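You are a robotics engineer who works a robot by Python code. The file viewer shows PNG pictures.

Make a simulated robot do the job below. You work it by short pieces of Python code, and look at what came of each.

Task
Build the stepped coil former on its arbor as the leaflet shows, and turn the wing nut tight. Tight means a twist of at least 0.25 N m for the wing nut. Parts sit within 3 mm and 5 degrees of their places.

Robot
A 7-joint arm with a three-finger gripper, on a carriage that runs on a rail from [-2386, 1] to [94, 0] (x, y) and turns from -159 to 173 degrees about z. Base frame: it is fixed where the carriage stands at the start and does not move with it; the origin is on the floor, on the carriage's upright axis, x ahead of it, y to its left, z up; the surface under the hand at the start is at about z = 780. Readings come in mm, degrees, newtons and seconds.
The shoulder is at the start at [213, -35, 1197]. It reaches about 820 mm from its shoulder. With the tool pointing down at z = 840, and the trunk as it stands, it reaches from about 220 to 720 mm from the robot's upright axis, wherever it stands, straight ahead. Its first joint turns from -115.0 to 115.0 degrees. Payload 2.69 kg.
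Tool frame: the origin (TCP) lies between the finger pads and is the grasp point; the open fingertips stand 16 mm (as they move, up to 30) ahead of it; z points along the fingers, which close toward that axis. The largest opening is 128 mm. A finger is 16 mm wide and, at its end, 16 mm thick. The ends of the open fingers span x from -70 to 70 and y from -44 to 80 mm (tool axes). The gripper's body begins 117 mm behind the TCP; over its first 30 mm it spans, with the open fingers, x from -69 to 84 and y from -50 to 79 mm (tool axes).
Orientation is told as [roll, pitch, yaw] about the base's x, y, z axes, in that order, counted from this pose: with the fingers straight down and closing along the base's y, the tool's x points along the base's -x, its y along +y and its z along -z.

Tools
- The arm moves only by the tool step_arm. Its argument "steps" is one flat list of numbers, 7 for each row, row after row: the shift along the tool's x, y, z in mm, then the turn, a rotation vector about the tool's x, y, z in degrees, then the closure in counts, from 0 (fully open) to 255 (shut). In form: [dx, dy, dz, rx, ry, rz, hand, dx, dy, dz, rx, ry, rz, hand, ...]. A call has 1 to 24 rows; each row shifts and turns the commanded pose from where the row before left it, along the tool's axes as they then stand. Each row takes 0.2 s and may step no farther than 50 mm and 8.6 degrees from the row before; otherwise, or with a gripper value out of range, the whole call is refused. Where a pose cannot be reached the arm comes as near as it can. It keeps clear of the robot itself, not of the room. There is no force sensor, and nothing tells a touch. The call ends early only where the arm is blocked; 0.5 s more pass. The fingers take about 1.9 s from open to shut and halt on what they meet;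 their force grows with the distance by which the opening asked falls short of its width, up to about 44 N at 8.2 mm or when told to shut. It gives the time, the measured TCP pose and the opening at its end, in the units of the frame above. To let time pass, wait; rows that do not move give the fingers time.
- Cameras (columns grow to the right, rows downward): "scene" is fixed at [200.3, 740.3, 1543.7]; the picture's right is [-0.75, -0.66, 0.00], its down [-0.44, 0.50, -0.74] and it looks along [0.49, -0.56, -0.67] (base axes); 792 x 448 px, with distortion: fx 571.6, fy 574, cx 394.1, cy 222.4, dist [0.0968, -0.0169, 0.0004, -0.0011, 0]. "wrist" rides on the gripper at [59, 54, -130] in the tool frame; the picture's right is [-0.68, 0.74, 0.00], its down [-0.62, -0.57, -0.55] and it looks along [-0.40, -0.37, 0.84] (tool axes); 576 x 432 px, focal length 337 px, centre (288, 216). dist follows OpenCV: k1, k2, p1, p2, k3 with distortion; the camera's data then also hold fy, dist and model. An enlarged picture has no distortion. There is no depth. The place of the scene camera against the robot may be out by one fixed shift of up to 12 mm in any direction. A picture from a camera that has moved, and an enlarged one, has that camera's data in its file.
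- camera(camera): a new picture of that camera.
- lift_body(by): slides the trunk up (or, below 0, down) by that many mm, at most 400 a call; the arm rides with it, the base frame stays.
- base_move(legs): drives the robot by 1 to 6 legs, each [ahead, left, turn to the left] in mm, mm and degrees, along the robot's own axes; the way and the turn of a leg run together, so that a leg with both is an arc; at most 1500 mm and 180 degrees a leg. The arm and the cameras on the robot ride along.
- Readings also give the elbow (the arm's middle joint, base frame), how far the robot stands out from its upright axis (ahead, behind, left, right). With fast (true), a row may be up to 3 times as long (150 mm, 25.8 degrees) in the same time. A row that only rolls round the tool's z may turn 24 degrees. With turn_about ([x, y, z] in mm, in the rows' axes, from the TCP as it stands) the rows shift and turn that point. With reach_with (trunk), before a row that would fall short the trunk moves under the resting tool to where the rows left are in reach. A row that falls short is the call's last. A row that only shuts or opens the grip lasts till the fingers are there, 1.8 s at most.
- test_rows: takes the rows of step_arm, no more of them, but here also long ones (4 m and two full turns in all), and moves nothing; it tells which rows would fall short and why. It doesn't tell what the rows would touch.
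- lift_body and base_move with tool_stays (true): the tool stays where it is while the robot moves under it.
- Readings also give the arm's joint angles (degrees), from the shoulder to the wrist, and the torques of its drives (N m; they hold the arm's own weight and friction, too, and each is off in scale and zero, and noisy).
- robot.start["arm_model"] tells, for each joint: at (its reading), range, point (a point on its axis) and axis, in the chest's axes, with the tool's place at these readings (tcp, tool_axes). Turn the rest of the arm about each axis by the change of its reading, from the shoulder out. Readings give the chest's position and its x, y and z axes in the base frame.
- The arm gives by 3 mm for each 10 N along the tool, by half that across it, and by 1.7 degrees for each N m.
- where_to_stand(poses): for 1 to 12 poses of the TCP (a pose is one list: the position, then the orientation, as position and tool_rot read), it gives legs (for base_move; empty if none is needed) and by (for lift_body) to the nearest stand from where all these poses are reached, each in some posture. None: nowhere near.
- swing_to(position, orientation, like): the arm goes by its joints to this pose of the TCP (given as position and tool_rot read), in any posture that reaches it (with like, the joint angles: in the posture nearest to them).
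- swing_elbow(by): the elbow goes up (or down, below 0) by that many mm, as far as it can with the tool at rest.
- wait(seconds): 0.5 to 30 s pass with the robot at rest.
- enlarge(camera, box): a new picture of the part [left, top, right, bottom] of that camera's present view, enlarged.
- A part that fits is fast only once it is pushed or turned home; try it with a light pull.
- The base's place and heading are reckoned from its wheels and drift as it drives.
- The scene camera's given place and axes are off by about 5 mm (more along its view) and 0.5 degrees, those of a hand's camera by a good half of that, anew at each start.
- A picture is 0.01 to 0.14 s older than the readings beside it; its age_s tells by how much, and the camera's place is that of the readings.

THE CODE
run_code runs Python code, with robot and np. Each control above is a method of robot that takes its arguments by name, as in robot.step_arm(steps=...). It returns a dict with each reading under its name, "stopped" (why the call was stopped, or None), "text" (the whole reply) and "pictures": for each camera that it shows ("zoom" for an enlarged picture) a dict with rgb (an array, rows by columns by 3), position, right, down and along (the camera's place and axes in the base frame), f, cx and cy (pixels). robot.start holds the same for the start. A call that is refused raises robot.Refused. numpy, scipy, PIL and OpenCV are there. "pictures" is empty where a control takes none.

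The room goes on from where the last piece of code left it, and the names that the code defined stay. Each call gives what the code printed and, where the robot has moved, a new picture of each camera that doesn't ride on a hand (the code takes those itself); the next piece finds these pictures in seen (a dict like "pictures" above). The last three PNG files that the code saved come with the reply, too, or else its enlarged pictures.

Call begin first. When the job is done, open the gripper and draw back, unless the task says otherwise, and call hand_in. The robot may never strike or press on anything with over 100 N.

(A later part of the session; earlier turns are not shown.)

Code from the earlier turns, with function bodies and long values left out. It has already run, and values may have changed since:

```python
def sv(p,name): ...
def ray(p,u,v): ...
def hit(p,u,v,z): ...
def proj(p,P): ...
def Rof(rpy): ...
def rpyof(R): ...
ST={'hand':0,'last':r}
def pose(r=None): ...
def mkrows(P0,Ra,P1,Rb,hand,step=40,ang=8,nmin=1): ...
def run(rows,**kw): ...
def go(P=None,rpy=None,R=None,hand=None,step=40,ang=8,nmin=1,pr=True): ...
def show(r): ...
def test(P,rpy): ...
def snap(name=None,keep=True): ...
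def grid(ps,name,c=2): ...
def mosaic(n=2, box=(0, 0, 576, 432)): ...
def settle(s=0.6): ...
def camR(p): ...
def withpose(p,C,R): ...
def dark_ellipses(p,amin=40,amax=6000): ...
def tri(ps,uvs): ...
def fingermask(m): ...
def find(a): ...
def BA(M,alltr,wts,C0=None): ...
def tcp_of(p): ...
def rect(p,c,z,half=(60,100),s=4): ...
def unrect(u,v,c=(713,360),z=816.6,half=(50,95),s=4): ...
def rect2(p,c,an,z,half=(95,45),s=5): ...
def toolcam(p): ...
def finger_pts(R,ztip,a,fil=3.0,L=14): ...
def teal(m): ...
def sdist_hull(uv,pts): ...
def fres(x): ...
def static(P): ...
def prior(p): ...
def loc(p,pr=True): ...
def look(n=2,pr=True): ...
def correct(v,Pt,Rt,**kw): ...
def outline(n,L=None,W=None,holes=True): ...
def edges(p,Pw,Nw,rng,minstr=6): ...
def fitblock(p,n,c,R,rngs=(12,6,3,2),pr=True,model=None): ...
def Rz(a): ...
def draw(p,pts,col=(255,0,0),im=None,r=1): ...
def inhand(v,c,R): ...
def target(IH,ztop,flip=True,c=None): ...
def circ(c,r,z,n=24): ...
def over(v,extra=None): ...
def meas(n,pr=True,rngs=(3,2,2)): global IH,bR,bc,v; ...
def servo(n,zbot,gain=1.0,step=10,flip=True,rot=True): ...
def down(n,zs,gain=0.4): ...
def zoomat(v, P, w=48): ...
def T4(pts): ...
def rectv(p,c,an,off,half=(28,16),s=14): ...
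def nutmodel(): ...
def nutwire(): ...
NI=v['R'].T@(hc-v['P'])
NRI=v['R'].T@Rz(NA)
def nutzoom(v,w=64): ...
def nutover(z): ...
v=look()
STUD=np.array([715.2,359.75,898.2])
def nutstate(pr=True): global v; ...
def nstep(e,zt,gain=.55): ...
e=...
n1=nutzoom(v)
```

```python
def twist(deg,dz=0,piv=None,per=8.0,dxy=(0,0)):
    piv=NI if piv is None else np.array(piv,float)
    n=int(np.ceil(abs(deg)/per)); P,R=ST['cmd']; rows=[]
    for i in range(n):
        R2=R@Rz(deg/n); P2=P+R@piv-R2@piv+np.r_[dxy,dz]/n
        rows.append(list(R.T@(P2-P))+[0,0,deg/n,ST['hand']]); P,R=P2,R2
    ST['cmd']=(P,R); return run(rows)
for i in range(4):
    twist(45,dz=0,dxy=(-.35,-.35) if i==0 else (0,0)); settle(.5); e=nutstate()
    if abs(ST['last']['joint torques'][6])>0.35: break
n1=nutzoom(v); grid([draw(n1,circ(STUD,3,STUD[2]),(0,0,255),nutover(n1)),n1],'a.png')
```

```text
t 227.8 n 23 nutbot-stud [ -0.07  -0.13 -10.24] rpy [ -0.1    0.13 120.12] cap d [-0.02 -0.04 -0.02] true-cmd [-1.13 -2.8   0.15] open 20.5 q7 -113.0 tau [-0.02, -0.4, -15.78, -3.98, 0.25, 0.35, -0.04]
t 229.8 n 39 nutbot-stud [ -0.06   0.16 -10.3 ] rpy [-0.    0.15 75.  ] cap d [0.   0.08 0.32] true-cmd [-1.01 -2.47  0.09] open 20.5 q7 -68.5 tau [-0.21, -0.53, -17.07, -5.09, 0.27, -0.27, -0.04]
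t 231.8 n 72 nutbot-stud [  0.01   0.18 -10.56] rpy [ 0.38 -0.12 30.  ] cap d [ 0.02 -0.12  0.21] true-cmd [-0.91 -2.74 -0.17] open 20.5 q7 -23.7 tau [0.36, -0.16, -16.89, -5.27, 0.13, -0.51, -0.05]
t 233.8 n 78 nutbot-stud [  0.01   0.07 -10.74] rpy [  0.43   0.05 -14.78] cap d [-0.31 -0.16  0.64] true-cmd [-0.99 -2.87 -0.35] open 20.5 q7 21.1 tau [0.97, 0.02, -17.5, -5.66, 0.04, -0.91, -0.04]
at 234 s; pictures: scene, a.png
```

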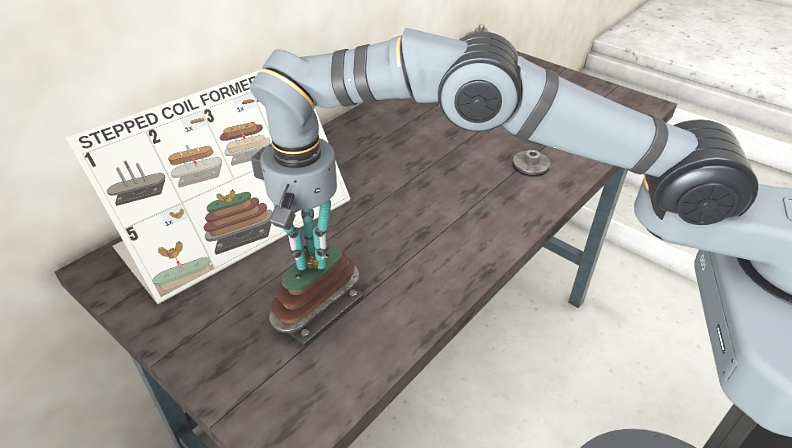

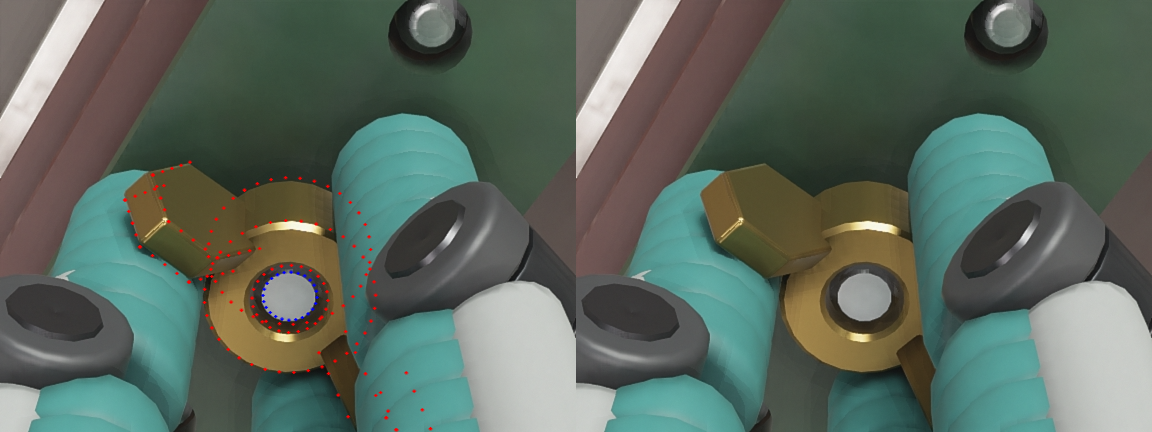

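```python
for i in range(2):
    twist(70,dz=0); settle(.5); e=nutstate()
go(ST['cmd'][0]+[0,0,2.2],pr=False); settle(); e=nutstate()
go(ST['cmd'][0]+[0,0,-1.2],pr=False); settle(); e=nutstate()
n1=nutzoom(v); grid([draw(n1,circ(STUD,3,STUD[2]),(0,0,255),nutover(n1)),n1],'a.png')
```

```text
t 236.6 n 33 nutbot-stud [  0.09  -0.25 -10.97] rpy [  0.28   0.24 -85.16] cap d [-0.27 -0.37  0.08] true-cmd [-1.03 -3.1  -0.59] open 20.5 q7 90.5 tau [2.87, 1.06, -17.44, -5.03, -0.52, -0.36, -0.07]
t 239.2 n 14 nutbot-stud [ -0.36  -0.08 -11.48] rpy [   0.26    0.37 -155.25] cap d [-0.49  0.13  0.08] true-cmd [-1.57 -2.74 -1.1 ] open 20.5 q7 159.3 tau [1.87, 0.68, -16.77, -4.06, -0.36, 0.27, -0.03]
t 240.1 n 11 nutbot-stud [ -0.26  -0.36 -11.18] rpy [   0.23    0.34 -155.1 ] cap d [-0.46 -0.16  0.27] true-cmd [-1.45 -3.03 -3.  ] open 20.2 q7 159.2 tau [1.26, 0.14, -19.5, -6.2, -0.17, -0.1, -0.11]
t 241.1 n 12 nutbot-stud [ -0.27  -0.13 -11.21] rpy [   0.21    0.34 -155.03] cap d [-0.43  0.06  0.33] true-cmd [-1.45 -2.81 -1.83] open 20.2 q7 159.0 tau [2.55, 0.81, -18.75, -5.73, -0.56, -0.52, -0.09]
at 241 s; pictures: scene, a.png
```

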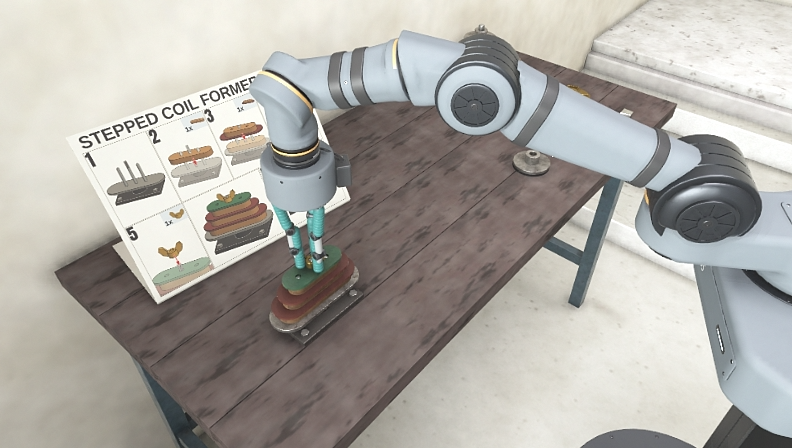

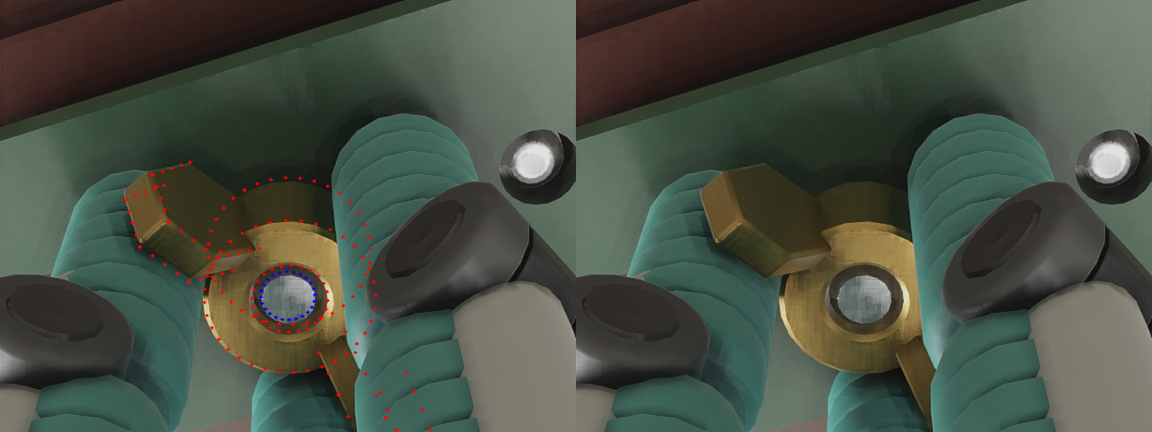

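```python
CMDC=np.array([716.2,362.45]); K={'k':0,'yaw':-155.0,'piv':np.array([0.15,0.8,19.15])}
def cmdyaw(): return rpyof(ST['cmd'][1])[2]
def regrip(back=300,close=228):
    go(hand=145,pr=False)
    twist(-back,piv=[0,0,0])
    K['k']+=back//60*1
    # wing line in the tool turns by +back; the finger square to it takes the hub
    K['wing']=(K.get('wing',0)+back)%180
    a=[f for f in(90,210,330) if abs((f-K['wing'])%180-90)<1][0]
    K['piv']=np.array([0.8*np.cos(np.radians(a))+.1,0.8*np.sin(np.radians(a)),19.15])
    P,R=ST['cmd']; go(np.r_[CMDC-(R@K['piv'])[:2],P[2]],pr=False); settle(.5)
    va=look(pr=False); za=nutzoom(va)
    go(hand=205,pr=False); go(hand=close,pr=False); settle(.5)
    return za
def nutover2(z):
    return draw(z,z['P']+z['R']@K['piv']+nutwire()@(z['R']@Rz(K['wing'])@NRI).T)
za=regrip(); NI=K['piv']; e=nutstate(); zb=nutzoom(v)
grid([nutover2(za),nutover2(zb)],'a.png'); print(K,cmdyaw())
```

```text
t 253.6 n 16 nutbot-stud [ -1.    -0.   -11.67] rpy [ -0.27  -0.26 144.92] cap d [-0.5   0.05  0.17] true-cmd [-1.99 -2.81 -2.29] open 19.0 q7 -138.1 tau [2.79, 0.91, -19.09, -5.65, -0.64, -0.56, -0.05]
{'k': 5, 'yaw': -155.0, 'piv': array([-0.59282032, -0.4       , 19.15      ]), 'wing': 120} 145.09939395408463
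at 254 s; pictures: scene, a.png
```

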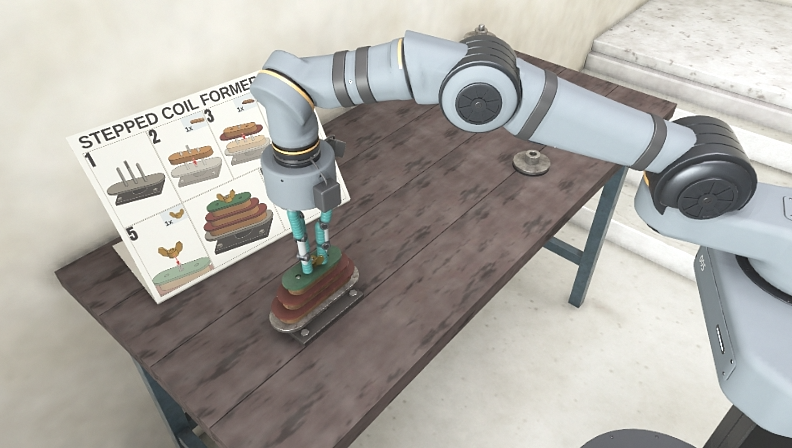

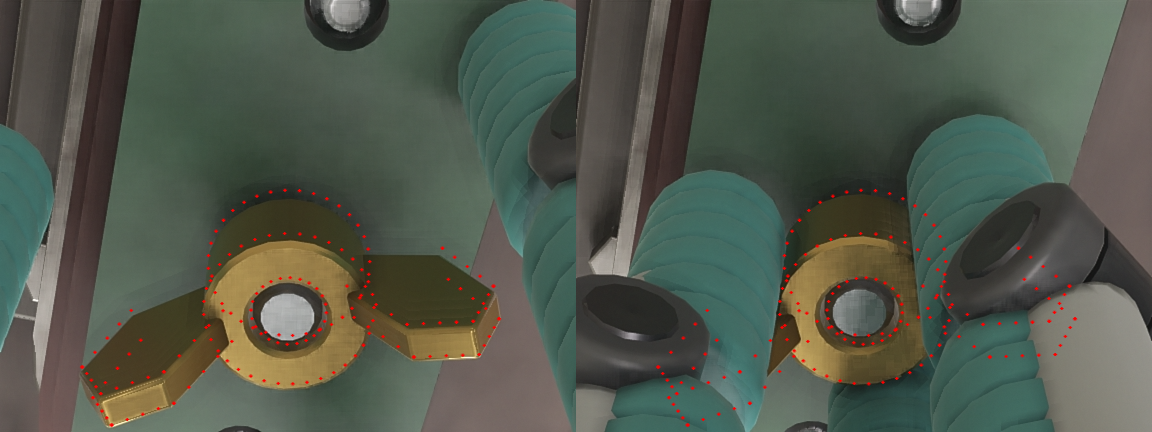

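```python
TURN={'tot':320.0}
def stroke(total=300,step=20,lim=0.16):
    done=0;log=[]
    while done<total-1e-6:
        s=min(step,total-done); r=twist(s,dz=-1.25*s/360,piv=K['piv']); done+=s; TURN['tot']+=s
        t7=r['joint torques'][6]; log.append((round(TURN['tot']),t7,r['opening']))
        if r['stopped'] or abs(t7+0.06)>lim: print('torque up'); break
    print(log); return done
go(ST['cmd'][0]+[0.2,0.4,0.3],pr=False)
d=stroke(); settle(.5); e=nutstate(); zb=nutzoom(v)
if d==300:
    za=regrip(); NI=K['piv']; e=nutstate(); zc=nutzoom(v)
    grid([zb,nutover2(za),nutover2(zc)],'a.png',3)
```

```text
[(340, -0.03, 19.0), (360, -0.02, 19.0), (380, -0.01, 18.3), (400, -0.02, 18.3), (420, -0.04, 18.3), (440, -0.02, 18.3), (460, -0.02, 18.3), (480, -0.04, 18.3), (500, -0.03, 18.3), (520, -0.07, 19.1), (540, -0.02, 19.1), (560, -0.03, 19.1), (580, -0.04, 19.1), (600, -0.02, 19.1), (620, -0.06, 19.1)]
t 269.1 n 9 nutbot-stud [ -0.41  -0.66 -12.47] rpy [   0.04   -0.21 -155.27] cap d [-0.3   0.3   0.35] true-cmd [-1.54 -3.6  -2.35] open 19.1 q7 158.3 tau [-0.4, -0.8, -21.79, -7.85, 0.4, -1.08, -0.07]
t 282.5 n 14 nutbot-stud [  0.14   0.17 -11.54] rpy [ -0.17   0.24 144.21] cap d [-0.11  0.    0.79] true-cmd [-1.04 -2.42 -1.42] open 19.6 q7 -136.5 tau [2.08, 0.8, -19.13, -6.04, -0.41, -0.55, -0.09]
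at 283 s; pictures: scene, a.png
```

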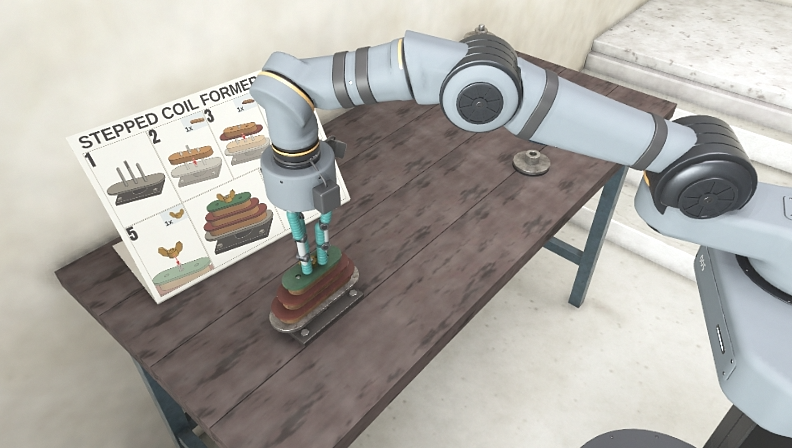

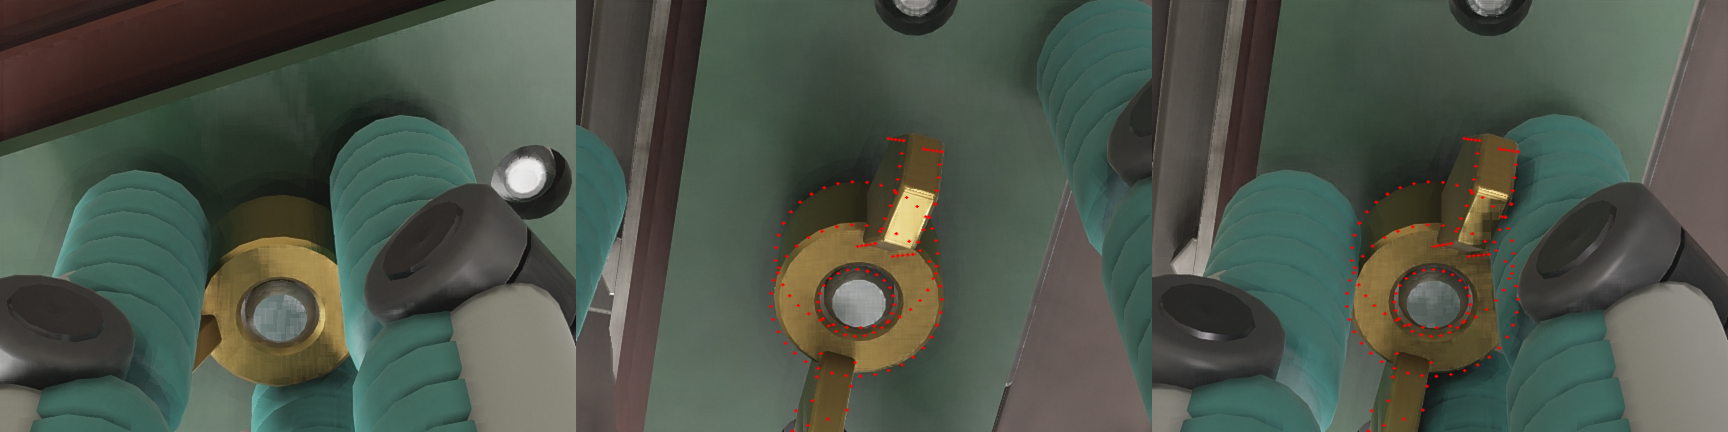

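```python
ims=[]
go(ST['cmd'][0]+[0,0,-0.5],pr=False)
for j in range(2):
    d=stroke(step=15); settle(.5); e=nutstate(); ims.append(nutzoom(v))
    if d<300: break
    za=regrip(); NI=K['piv']; e=nutstate(); ims+= [nutover2(za),nutover2(nutzoom(v))]
grid(ims,'a.png',3)
zsn=robot.enlarge(camera='scene',box=[272,235,352,295])['pictures']['zoom']; sv(zsn,'b.png')
```

```text
[(635, -0.09, 19.6), (650, -0.02, 19.6), (665, -0.04, 19.6), (680, -0.03, 19.6), (695, -0.02, 19.6), (710, -0.03, 19.6), (725, -0.06, 19.6), (740, -0.02, 19.6), (755, -0.02, 18.6), (770, -0.05, 18.6), (785, -0.02, 18.6), (800, -0.02, 18.6), (815, -0.03, 19.6), (830, -0.03, 18.8), (845, -0.03, 19.6), (860, -0.02, 19.6), (875, -0.07, 18.9), (890, -0.06, 18.9), (905, -0.02, 18.9), (920, -0.03, 18.9)]
t 298.7 n 16 nutbot-stud [ -0.25   0.43 -12.55] rpy [  -0.02   -0.01 -155.68] cap d [-0.39  0.1  -0.18] true-cmd [-1.26 -2.18 -0.88] open 18.9 q7 160.4 tau [1.92, 0.62, -20.85, -6.64, -0.43, -1.09, -0.05]
t 312.0 n 14 nutbot-stud [ -0.49   0.03 -11.3 ] rpy [  0.1    0.06 144.23] cap d [-0.28  0.06  0.58] true-cmd [-1.5  -2.52  0.37] open 20.6 q7 -137.2 tau [0.61, -0.35, -18.62, -5.01, 0.11, 0.28, -0.05]
[(935, -0.02, 20.6), (950, -0.06, 20.6), (965, -0.01, 20.6), (980, -0.08, 20.6), (995, -0.03, 20.6), (1010, -0.04, 20.6), (1025, -0.01, 20.6), (1040, -0.06, 20.6), (1055, -0.03, 20.6), (1070, -0.03, 20.6), (1085, -0.02, 20.6), (1100, -0.04, 20.6), (1115, -0.03, 20.6), (1130, -0.02, 20.6), (1145, -0.01, 20.6), (1160, -0.07, 20.6), (1175, -0.02, 20.6), (1190, -0.02, 20.6), (1205, -0.03, 20.6), (1220, -0.04, 20.6)]
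t 327.1 n 11 nutbot-stud [ -0.27  -0.35 -12.61] rpy [   0.16   -0.13 -155.45] cap d [-0.32 -0.07  0.21] true-cmd [-1.24 -2.85  0.09] open 20.6 q7 159.5 tau [1.35, 0.21, -21.09, -7.76, -0.19, -1.29, -0.05]
t 339.7 n 16 nutbot-stud [ -0.92  -0.08 -12.18] rpy [  0.09  -0.23 144.24] cap d [-0.21  0.13  0.24] true-cmd [-1.82 -2.72  0.53] open 19.6 q7 -137.5 tau [0.19, -0.36, -20.43, -6.73, 0.07, -0.82, -0.05]
at 340 s; pictures: scene, a.png, b.png
```

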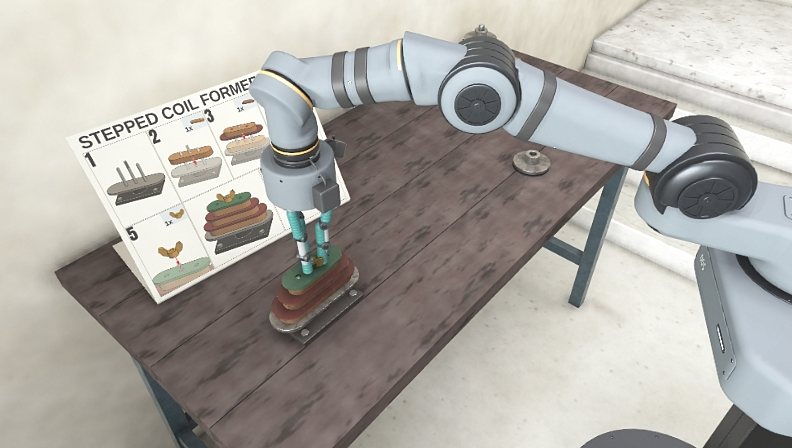

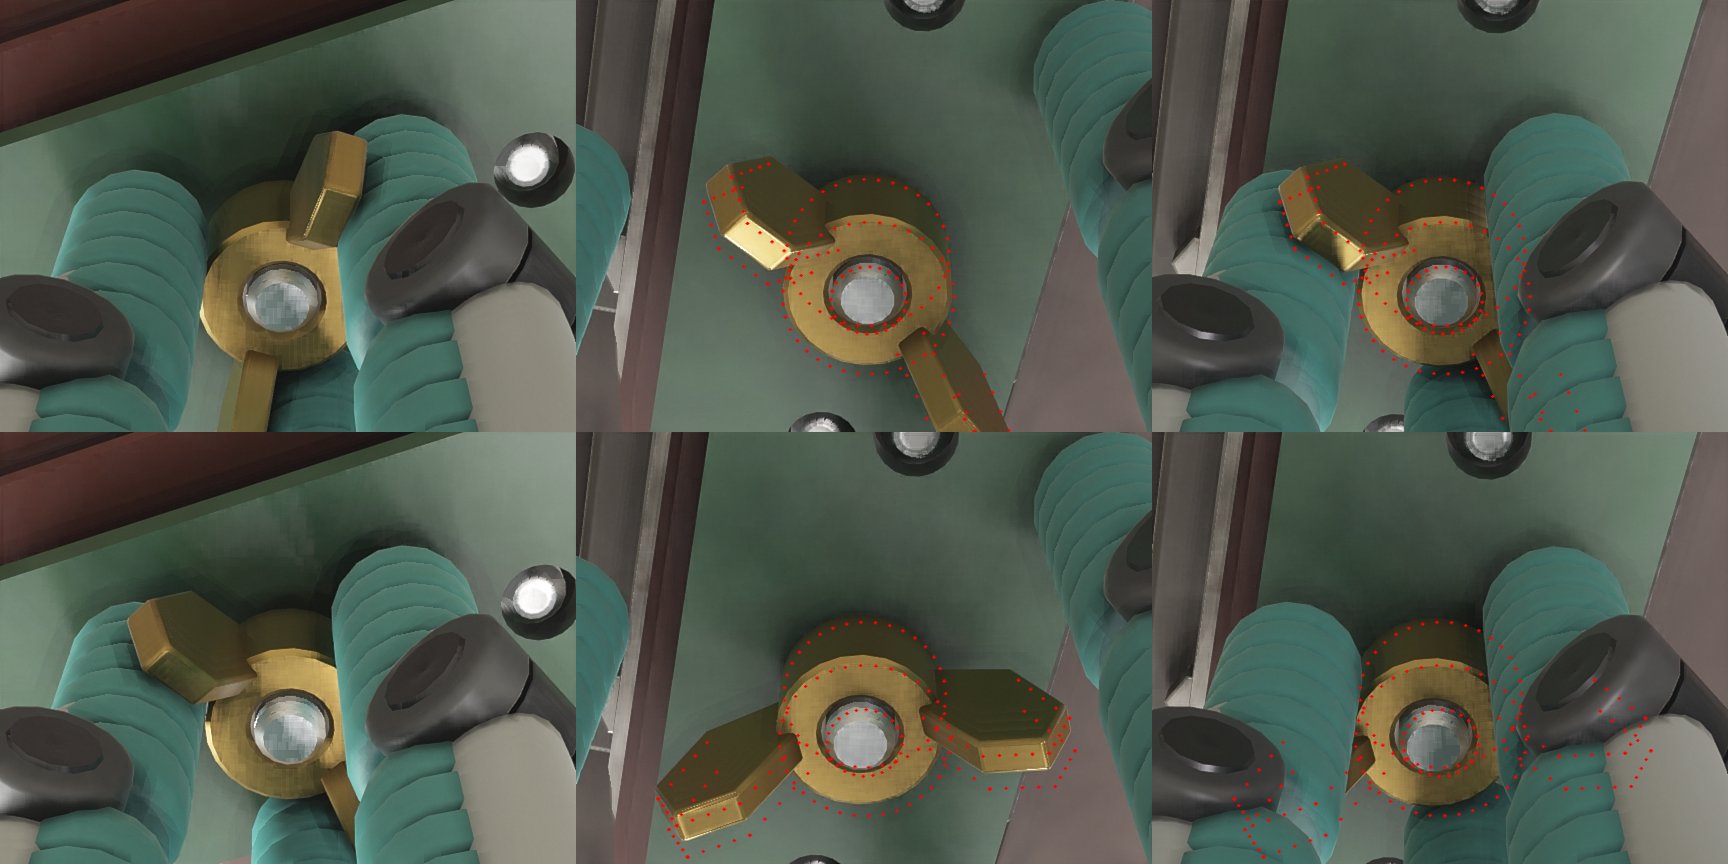

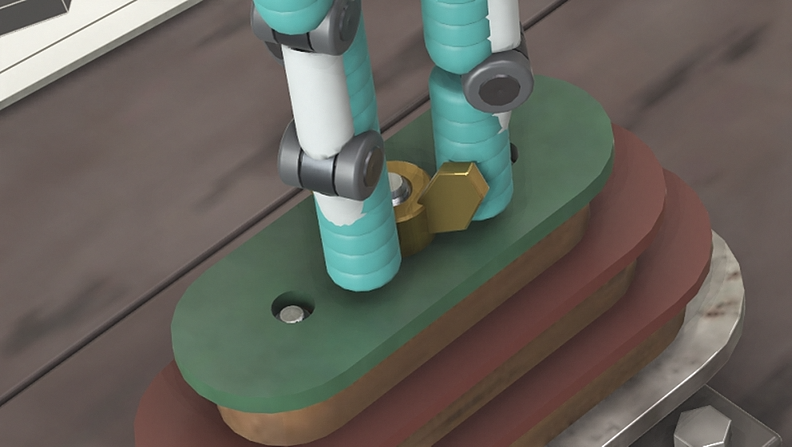

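```python
go(hand=195,pr=False); go(ST['cmd'][0]+[0.4,0,-1.6],pr=False); go(hand=232,pr=False); settle(.5); e=nutstate()
d=stroke(total=300,step=6,lim=0.14); settle(.5); e=nutstate(); print(d,cmdyaw())
zb=nutzoom(v); sv(zb,'a.png')
zsn=robot.enlarge(camera='scene',box=[272,235,352,295])['pictures']['zoom']; sv(zsn,'b.png')
```

```text
t 342.5 n 13 nutbot-stud [  0.38   0.6  -13.51] rpy [  0.01  -0.07 144.19] cap d [-0.25  0.16  0.34] true-cmd [-1.01 -2.03  0.81] open 19.2 q7 -137.4 tau [0.4, -0.28, -18.99, -5.72, -0.01, -0.15, -0.09]
torque up
[(1226, -0.04, 18.9), (1232, -0.04, 18.9), (1238, -0.03, 18.9), (1244, -0.04, 19.3), (1250, -0.03, 19.3), (1256, -0.09, 19.3), (1262, -0.02, 19.3), (1268, -0.09, 19.3), (1274, -0.02, 19.3), (1280, -0.03, 19.3), (1286, -0.03, 19.3), (1292, -0.04, 19.3), (1298, -0.03, 19.3), (1304, -0.08, 19.3), (1310, -0.04, 19.3), (1316, -0.02, 19.3), (1322, -0.01, 19.3), (1328, -0.01, 19.3), (1334, -0.01, 19.3), (1340, -0.03, 19.3), (1346, -0.01, 19.3), (1352, -0.03, 19.3), (1358, -0.04, 19.3), (1364, -0.04, 19.3), (1370, -0.06, 19.3), (1376, -0.07, 19.3), (1382, -0.02, 19.3), (1388, -0.01, 19.3), (1394, -0.01, 19.3), (1400, -0.02, 19.3), (1406, -0.01, 19.3), (1412, 0.01, 19.3), (1418, 0.02, 19.3), (1424, 0.0, 19.3), (1430, -0.05, 19.3), (1436, -0.03, 18.8), (1442, 0.04, 18.8), (1448, 0.05, 18.8), (1454, 0.07, 18.8), (1460, 0.09, 18.8)]
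t 365.2 n 22 nutbot-stud [ -0.7    0.   -14.44] rpy [ -0.05  -0.23 -95.85] cap d [-0.2  -0.29 -0.07] true-cmd [-2.07 -2.49  0.7 ] open 18.8 q7 101.9 tau [3.42, 1.2, -20.89, -5.71, -0.49, 0.24, 0.02]
240 -94.90111809682371
at 365 s; pictures: scene, a.png, b.png
```

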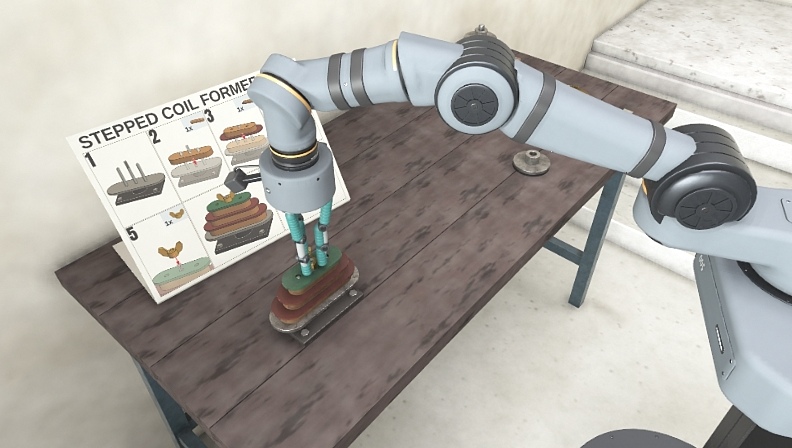

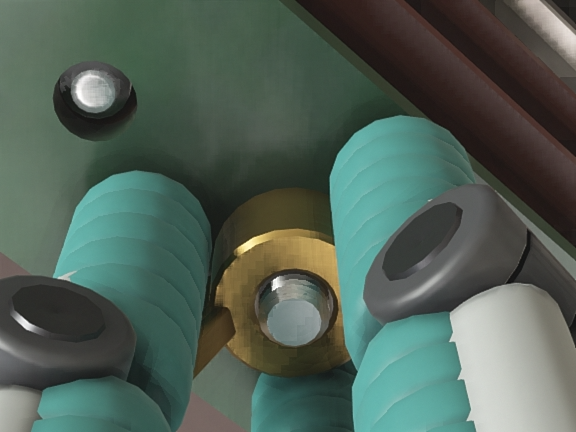

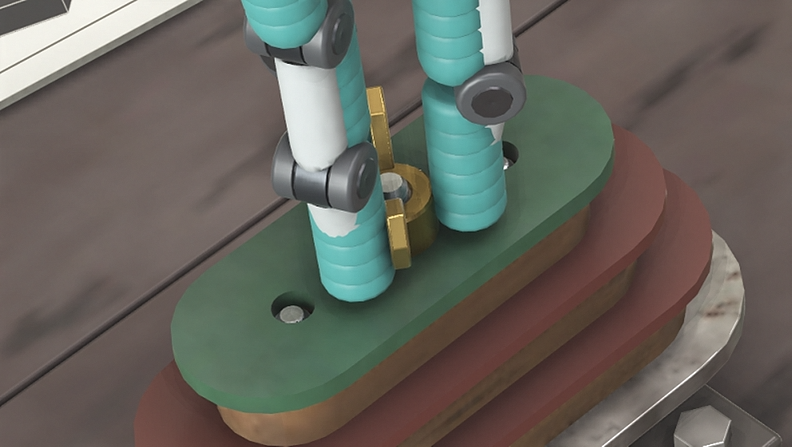

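```python
d=stroke(total=54,step=6,lim=0.55); print(d,cmdyaw()); r=settle(.5); e=nutstate()
zb=nutzoom(v); sv(zb,'a.png')
```

```text
[(1466, 0.06, 18.8), (1472, 0.1, 18.8), (1478, 0.09, 18.8), (1484, 0.12, 18.8), (1490, 0.1, 18.8), (1496, 0.12, 18.8), (1502, 0.14, 18.8), (1508, 0.14, 18.8), (1514, 0.17, 18.8)]
54 -148.90116754385193
t 371.0 n 11 nutbot-stud [ -0.48   0.72 -14.46] rpy [  -0.19   -0.08 -149.62] cap d [-0.45  0.13 -0.17] true-cmd [-1.81 -1.96  0.86] open 18.8 q7 153.9 tau [2.58, 1.04, -20.58, -6.0, -0.68, 0.25, 0.08]
at 371 s; pictures: scene, a.png
```

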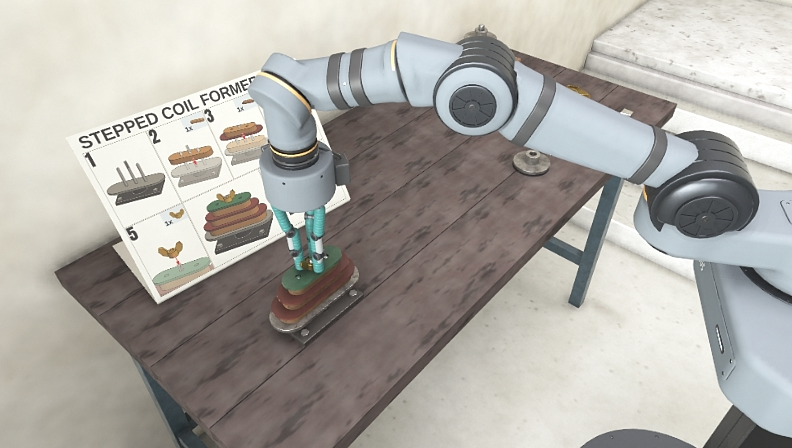

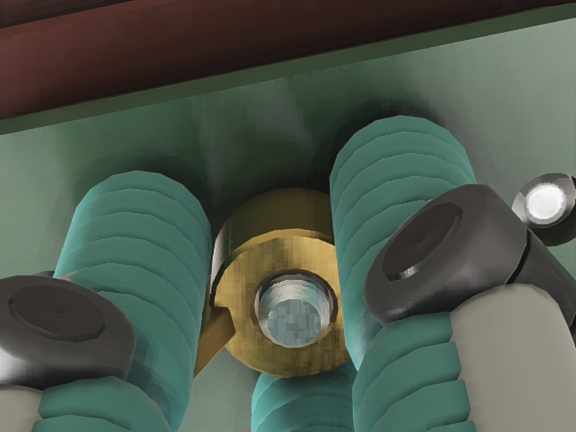

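```python
za=regrip(back=240,close=236); NI=K['piv']; e=nutstate(); zb=nutzoom(v)
d=stroke(total=174,step=6,lim=0.66); print(d,cmdyaw()); r=settle(.5); e=nutstate()
grid([nutover2(za),nutover2(zb),nutover2(nutzoom(v))],'a.png',3)
```

```text
t 382.5 n 33 nutbot-stud [ -0.25  -1.05 -13.33] rpy [ 0.12 -0.1  90.25] cap d [-0.29  0.2  -0.04] true-cmd [-1.2  -3.72  2.  ] open 19.9 q7 -83.5 tau [-0.74, -1.5, -18.87, -4.91, 0.76, 0.68, 0.06]
torque up
[(1520, 0.17, 19.9), (1526, 0.16, 19.9), (1532, 0.17, 19.9), (1538, 0.19, 19.9), (1544, 0.21, 19.9), (1550, 0.22, 19.9), (1556, 0.23, 19.9), (1562, 0.22, 19.9), (1568, 0.23, 19.9), (1574, 0.26, 19.9), (1580, 0.25, 19.9), (1586, 1.18, 20.6)]
72 19.098955386504205
t 389.4 n 81 nutbot-stud [ -0.95  -0.58 -13.52] rpy [ 0.44  0.23 21.52] cap d [ 0.14 -0.14 -0.19] true-cmd [-1.73 -3.34  2.05] open 20.6 q7 -14.8 tau [-0.92, -0.54, -19.56, -6.33, 1.3, 1.08, 1.06]
at 389 s; pictures: scene, a.png
```

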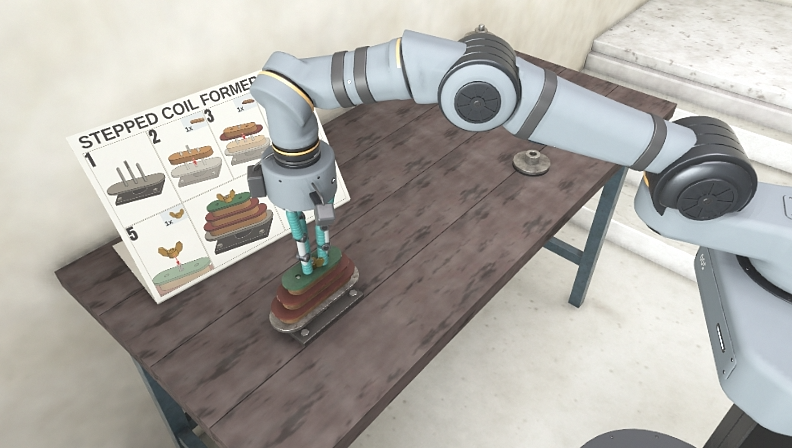

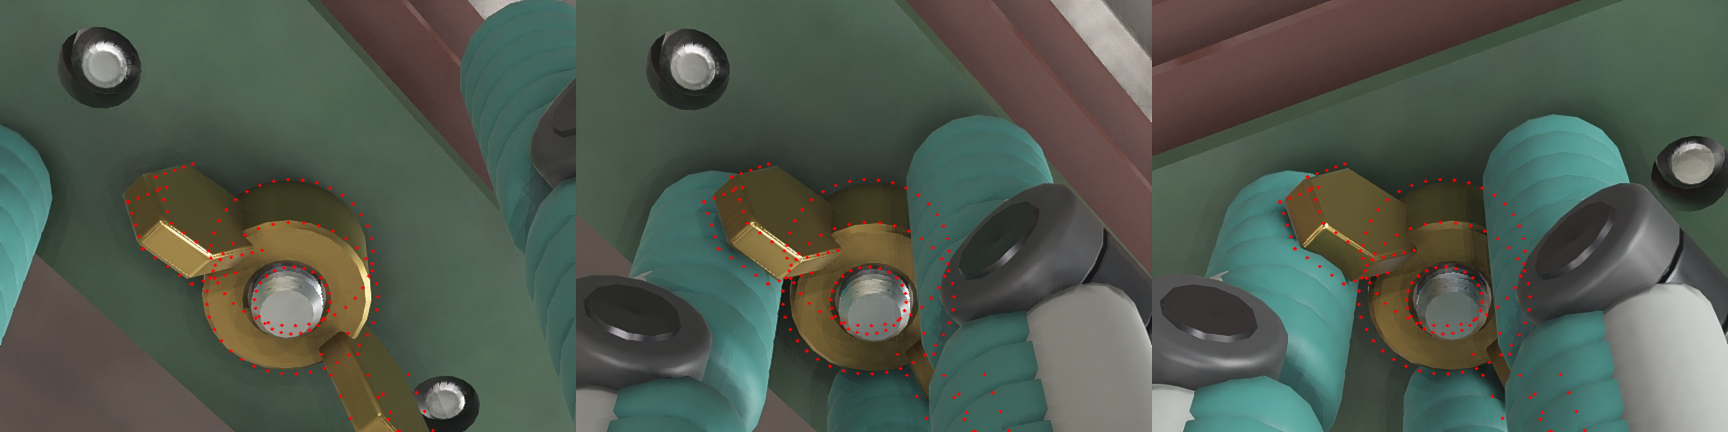

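```python
go(hand=140); settle(.5); v=look(); z1=nutzoom(v)
go(ST['cmd'][0]+[0,0,28],step=8); settle(1.5); v=look(); z2=zoomat(v,STUD,64)
go(hand=40); settle(); v=look()
cg,Rg_=fitblock(v,'green',[715.3,359.2,883.0],Rz(90.07),rngs=(4,2,2))
ang=22.0
grid([draw(z,np.r_[STUD[:2],895.2]+nutwire()@Rz(ang).T) for z in(z1,z2)],'a.png'); sv(v,'b.png')
zsn=robot.enlarge(camera='scene',box=[250,240,385,350])['pictures']['zoom']; sv(zsn,'c.png')
```

```text
t 390.4 pos [714.7, 360.3, 917.3] rot [0.0, 0.1, 18.1] err [-1.9 -1.3  3.5] open 57.5 q [7.9, -13.3, 62.6, 42.2, -26.5, 89.7, -11.2] tau [0.51, -0.16, -18.8, -5.37, 0.05, 0.07, -0.03] chestz 1121.5
loc n 70 / 83 med 0.36 corr [ 0.2  -0.39  0.02 -0.07  0.05 -0.02]
TCP true [715.68 359.13 916.64] [-0.03  0.09 17.99] true-cmd [-0.9  -2.5   2.87]
t 392.2 pos [715.2, 359.7, 944.2] rot [0.0, 0.0, 18.1] err [-1.4 -1.9  2.4] open 57.5 q [6.3, -11.1, 61.6, 39.3, -28.6, 94.8, -13.8] tau [0.01, -0.05, -18.34, -5.68, 0.03, 0.22, -0.09] chestz 1127.9
loc n 103 / 117 med 0.3 corr [-0.57  0.46 -0.15 -0.04 -0.07  0.07]
TCP true [716.02 359.42 943.97] [-0.02  0.07 17.99] true-cmd [-0.55 -2.22  2.21]
t 394.7 pos [715.0, 359.7, 944.1] rot [0.0, 0.0, 18.1] err [-1.6 -1.9  2.3] open 108.1 q [6.3, -11.1, 61.6, 39.2, -28.6, 94.8, -13.8] tau [0.56, -0.24, -18.59, -5.43, 0.11, 0.08, -0.06] chestz 1127.9
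loc n 121 / 133 med 0.27 corr [-0.61  0.41 -0.01 -0.02 -0.07  0.08]
TCP true [715.97 359.41 944.09] [ 0.    0.08 17.99] true-cmd [-0.6  -2.22  2.32]
green centre [715.51 359.13 882.77] rpy [-0.14  0.2  89.13] n 149 / 200 med 0.07
at 395 s; pictures: scene, a.png, b.png, c.png
```

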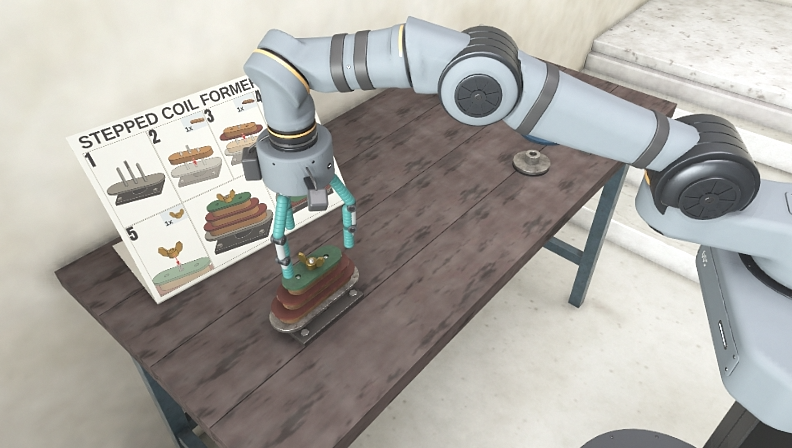

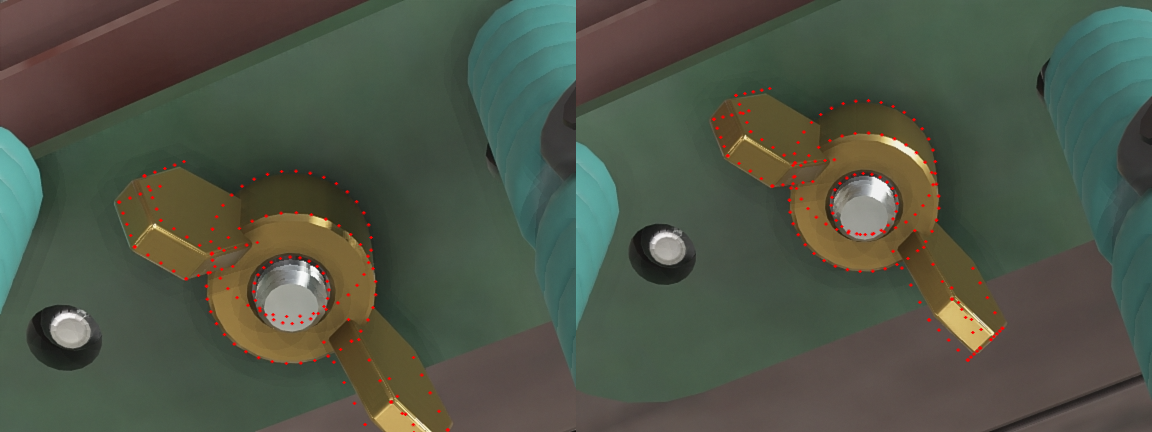

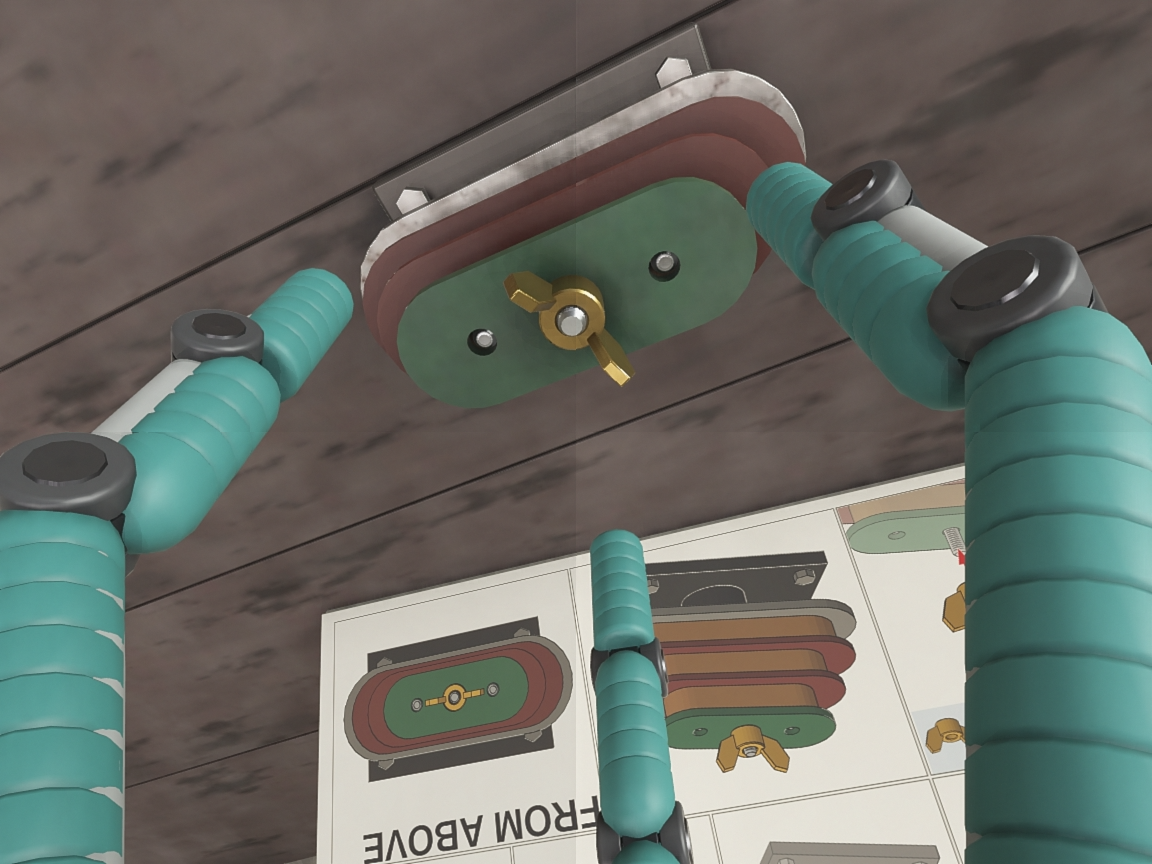

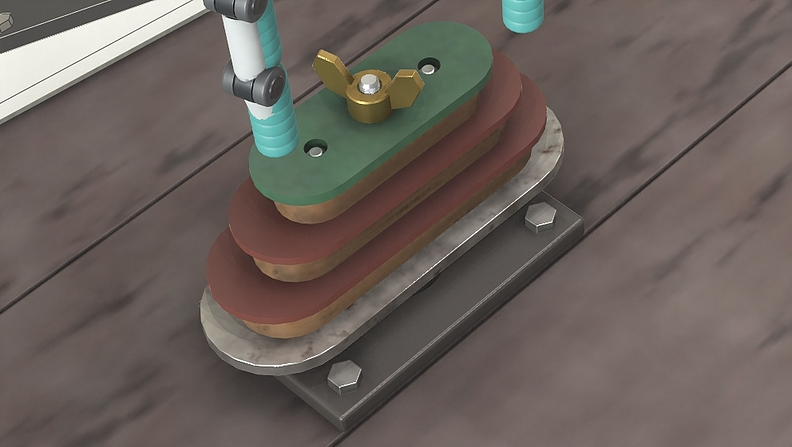

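```python
go([690,330,1000],hand=0); go([560,190,1060],[0,0,25]); show(settle(2))
zsn=robot.enlarge(camera='scene',box=[170,170,400,350])['pictures']['zoom']; sv(zsn,'a.png')
```

```text
t 396.2 pos [687.6, 328.2, 1001.4] rot [0.0, -0.2, 18.0] err [-2.4 -1.8  1.4] open 128.2 q [11.6, -16.7, 46.8, 55.8, -27.5, 92.2, -12.4] tau [0.02, 0.07, -17.0, -5.51, 0.04, 0.11, -0.09] chestz 1127.9
t 397.9 pos [554.4, 190.7, 1063.8] rot [-0.4, -0.2, 24.1] err [-5.6  0.7  3.8] open 128.2 q [28.3, -33.7, 7.8, 106.7, -22.2, 77.1, -12.4] tau [0.05, 0.2, -9.63, -5.39, 0.01, 0.16, -0.1] chestz 1127.6
t 399.9 pos [555.4, 190.8, 1061.6] rot [-0.4, -0.1, 24.0] err [-4.6  0.8  1.6] open 128.2 q [28.3, -33.7, 7.9, 106.6, -22.2, 77.3, -12.5] tau [0.58, -0.23, -9.5, -5.26, 0.08, 0.09, -0.07] chestz 1127.6
at 400 s; pictures: scene, a.png
```

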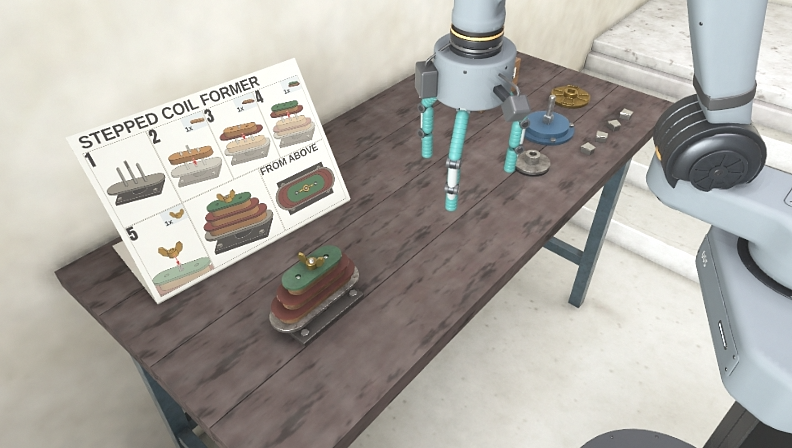

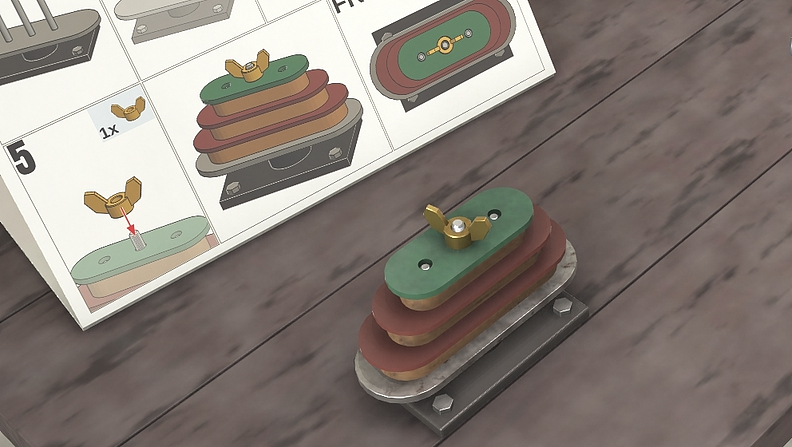

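Request:
hand_in()

```text
Handed in.
```

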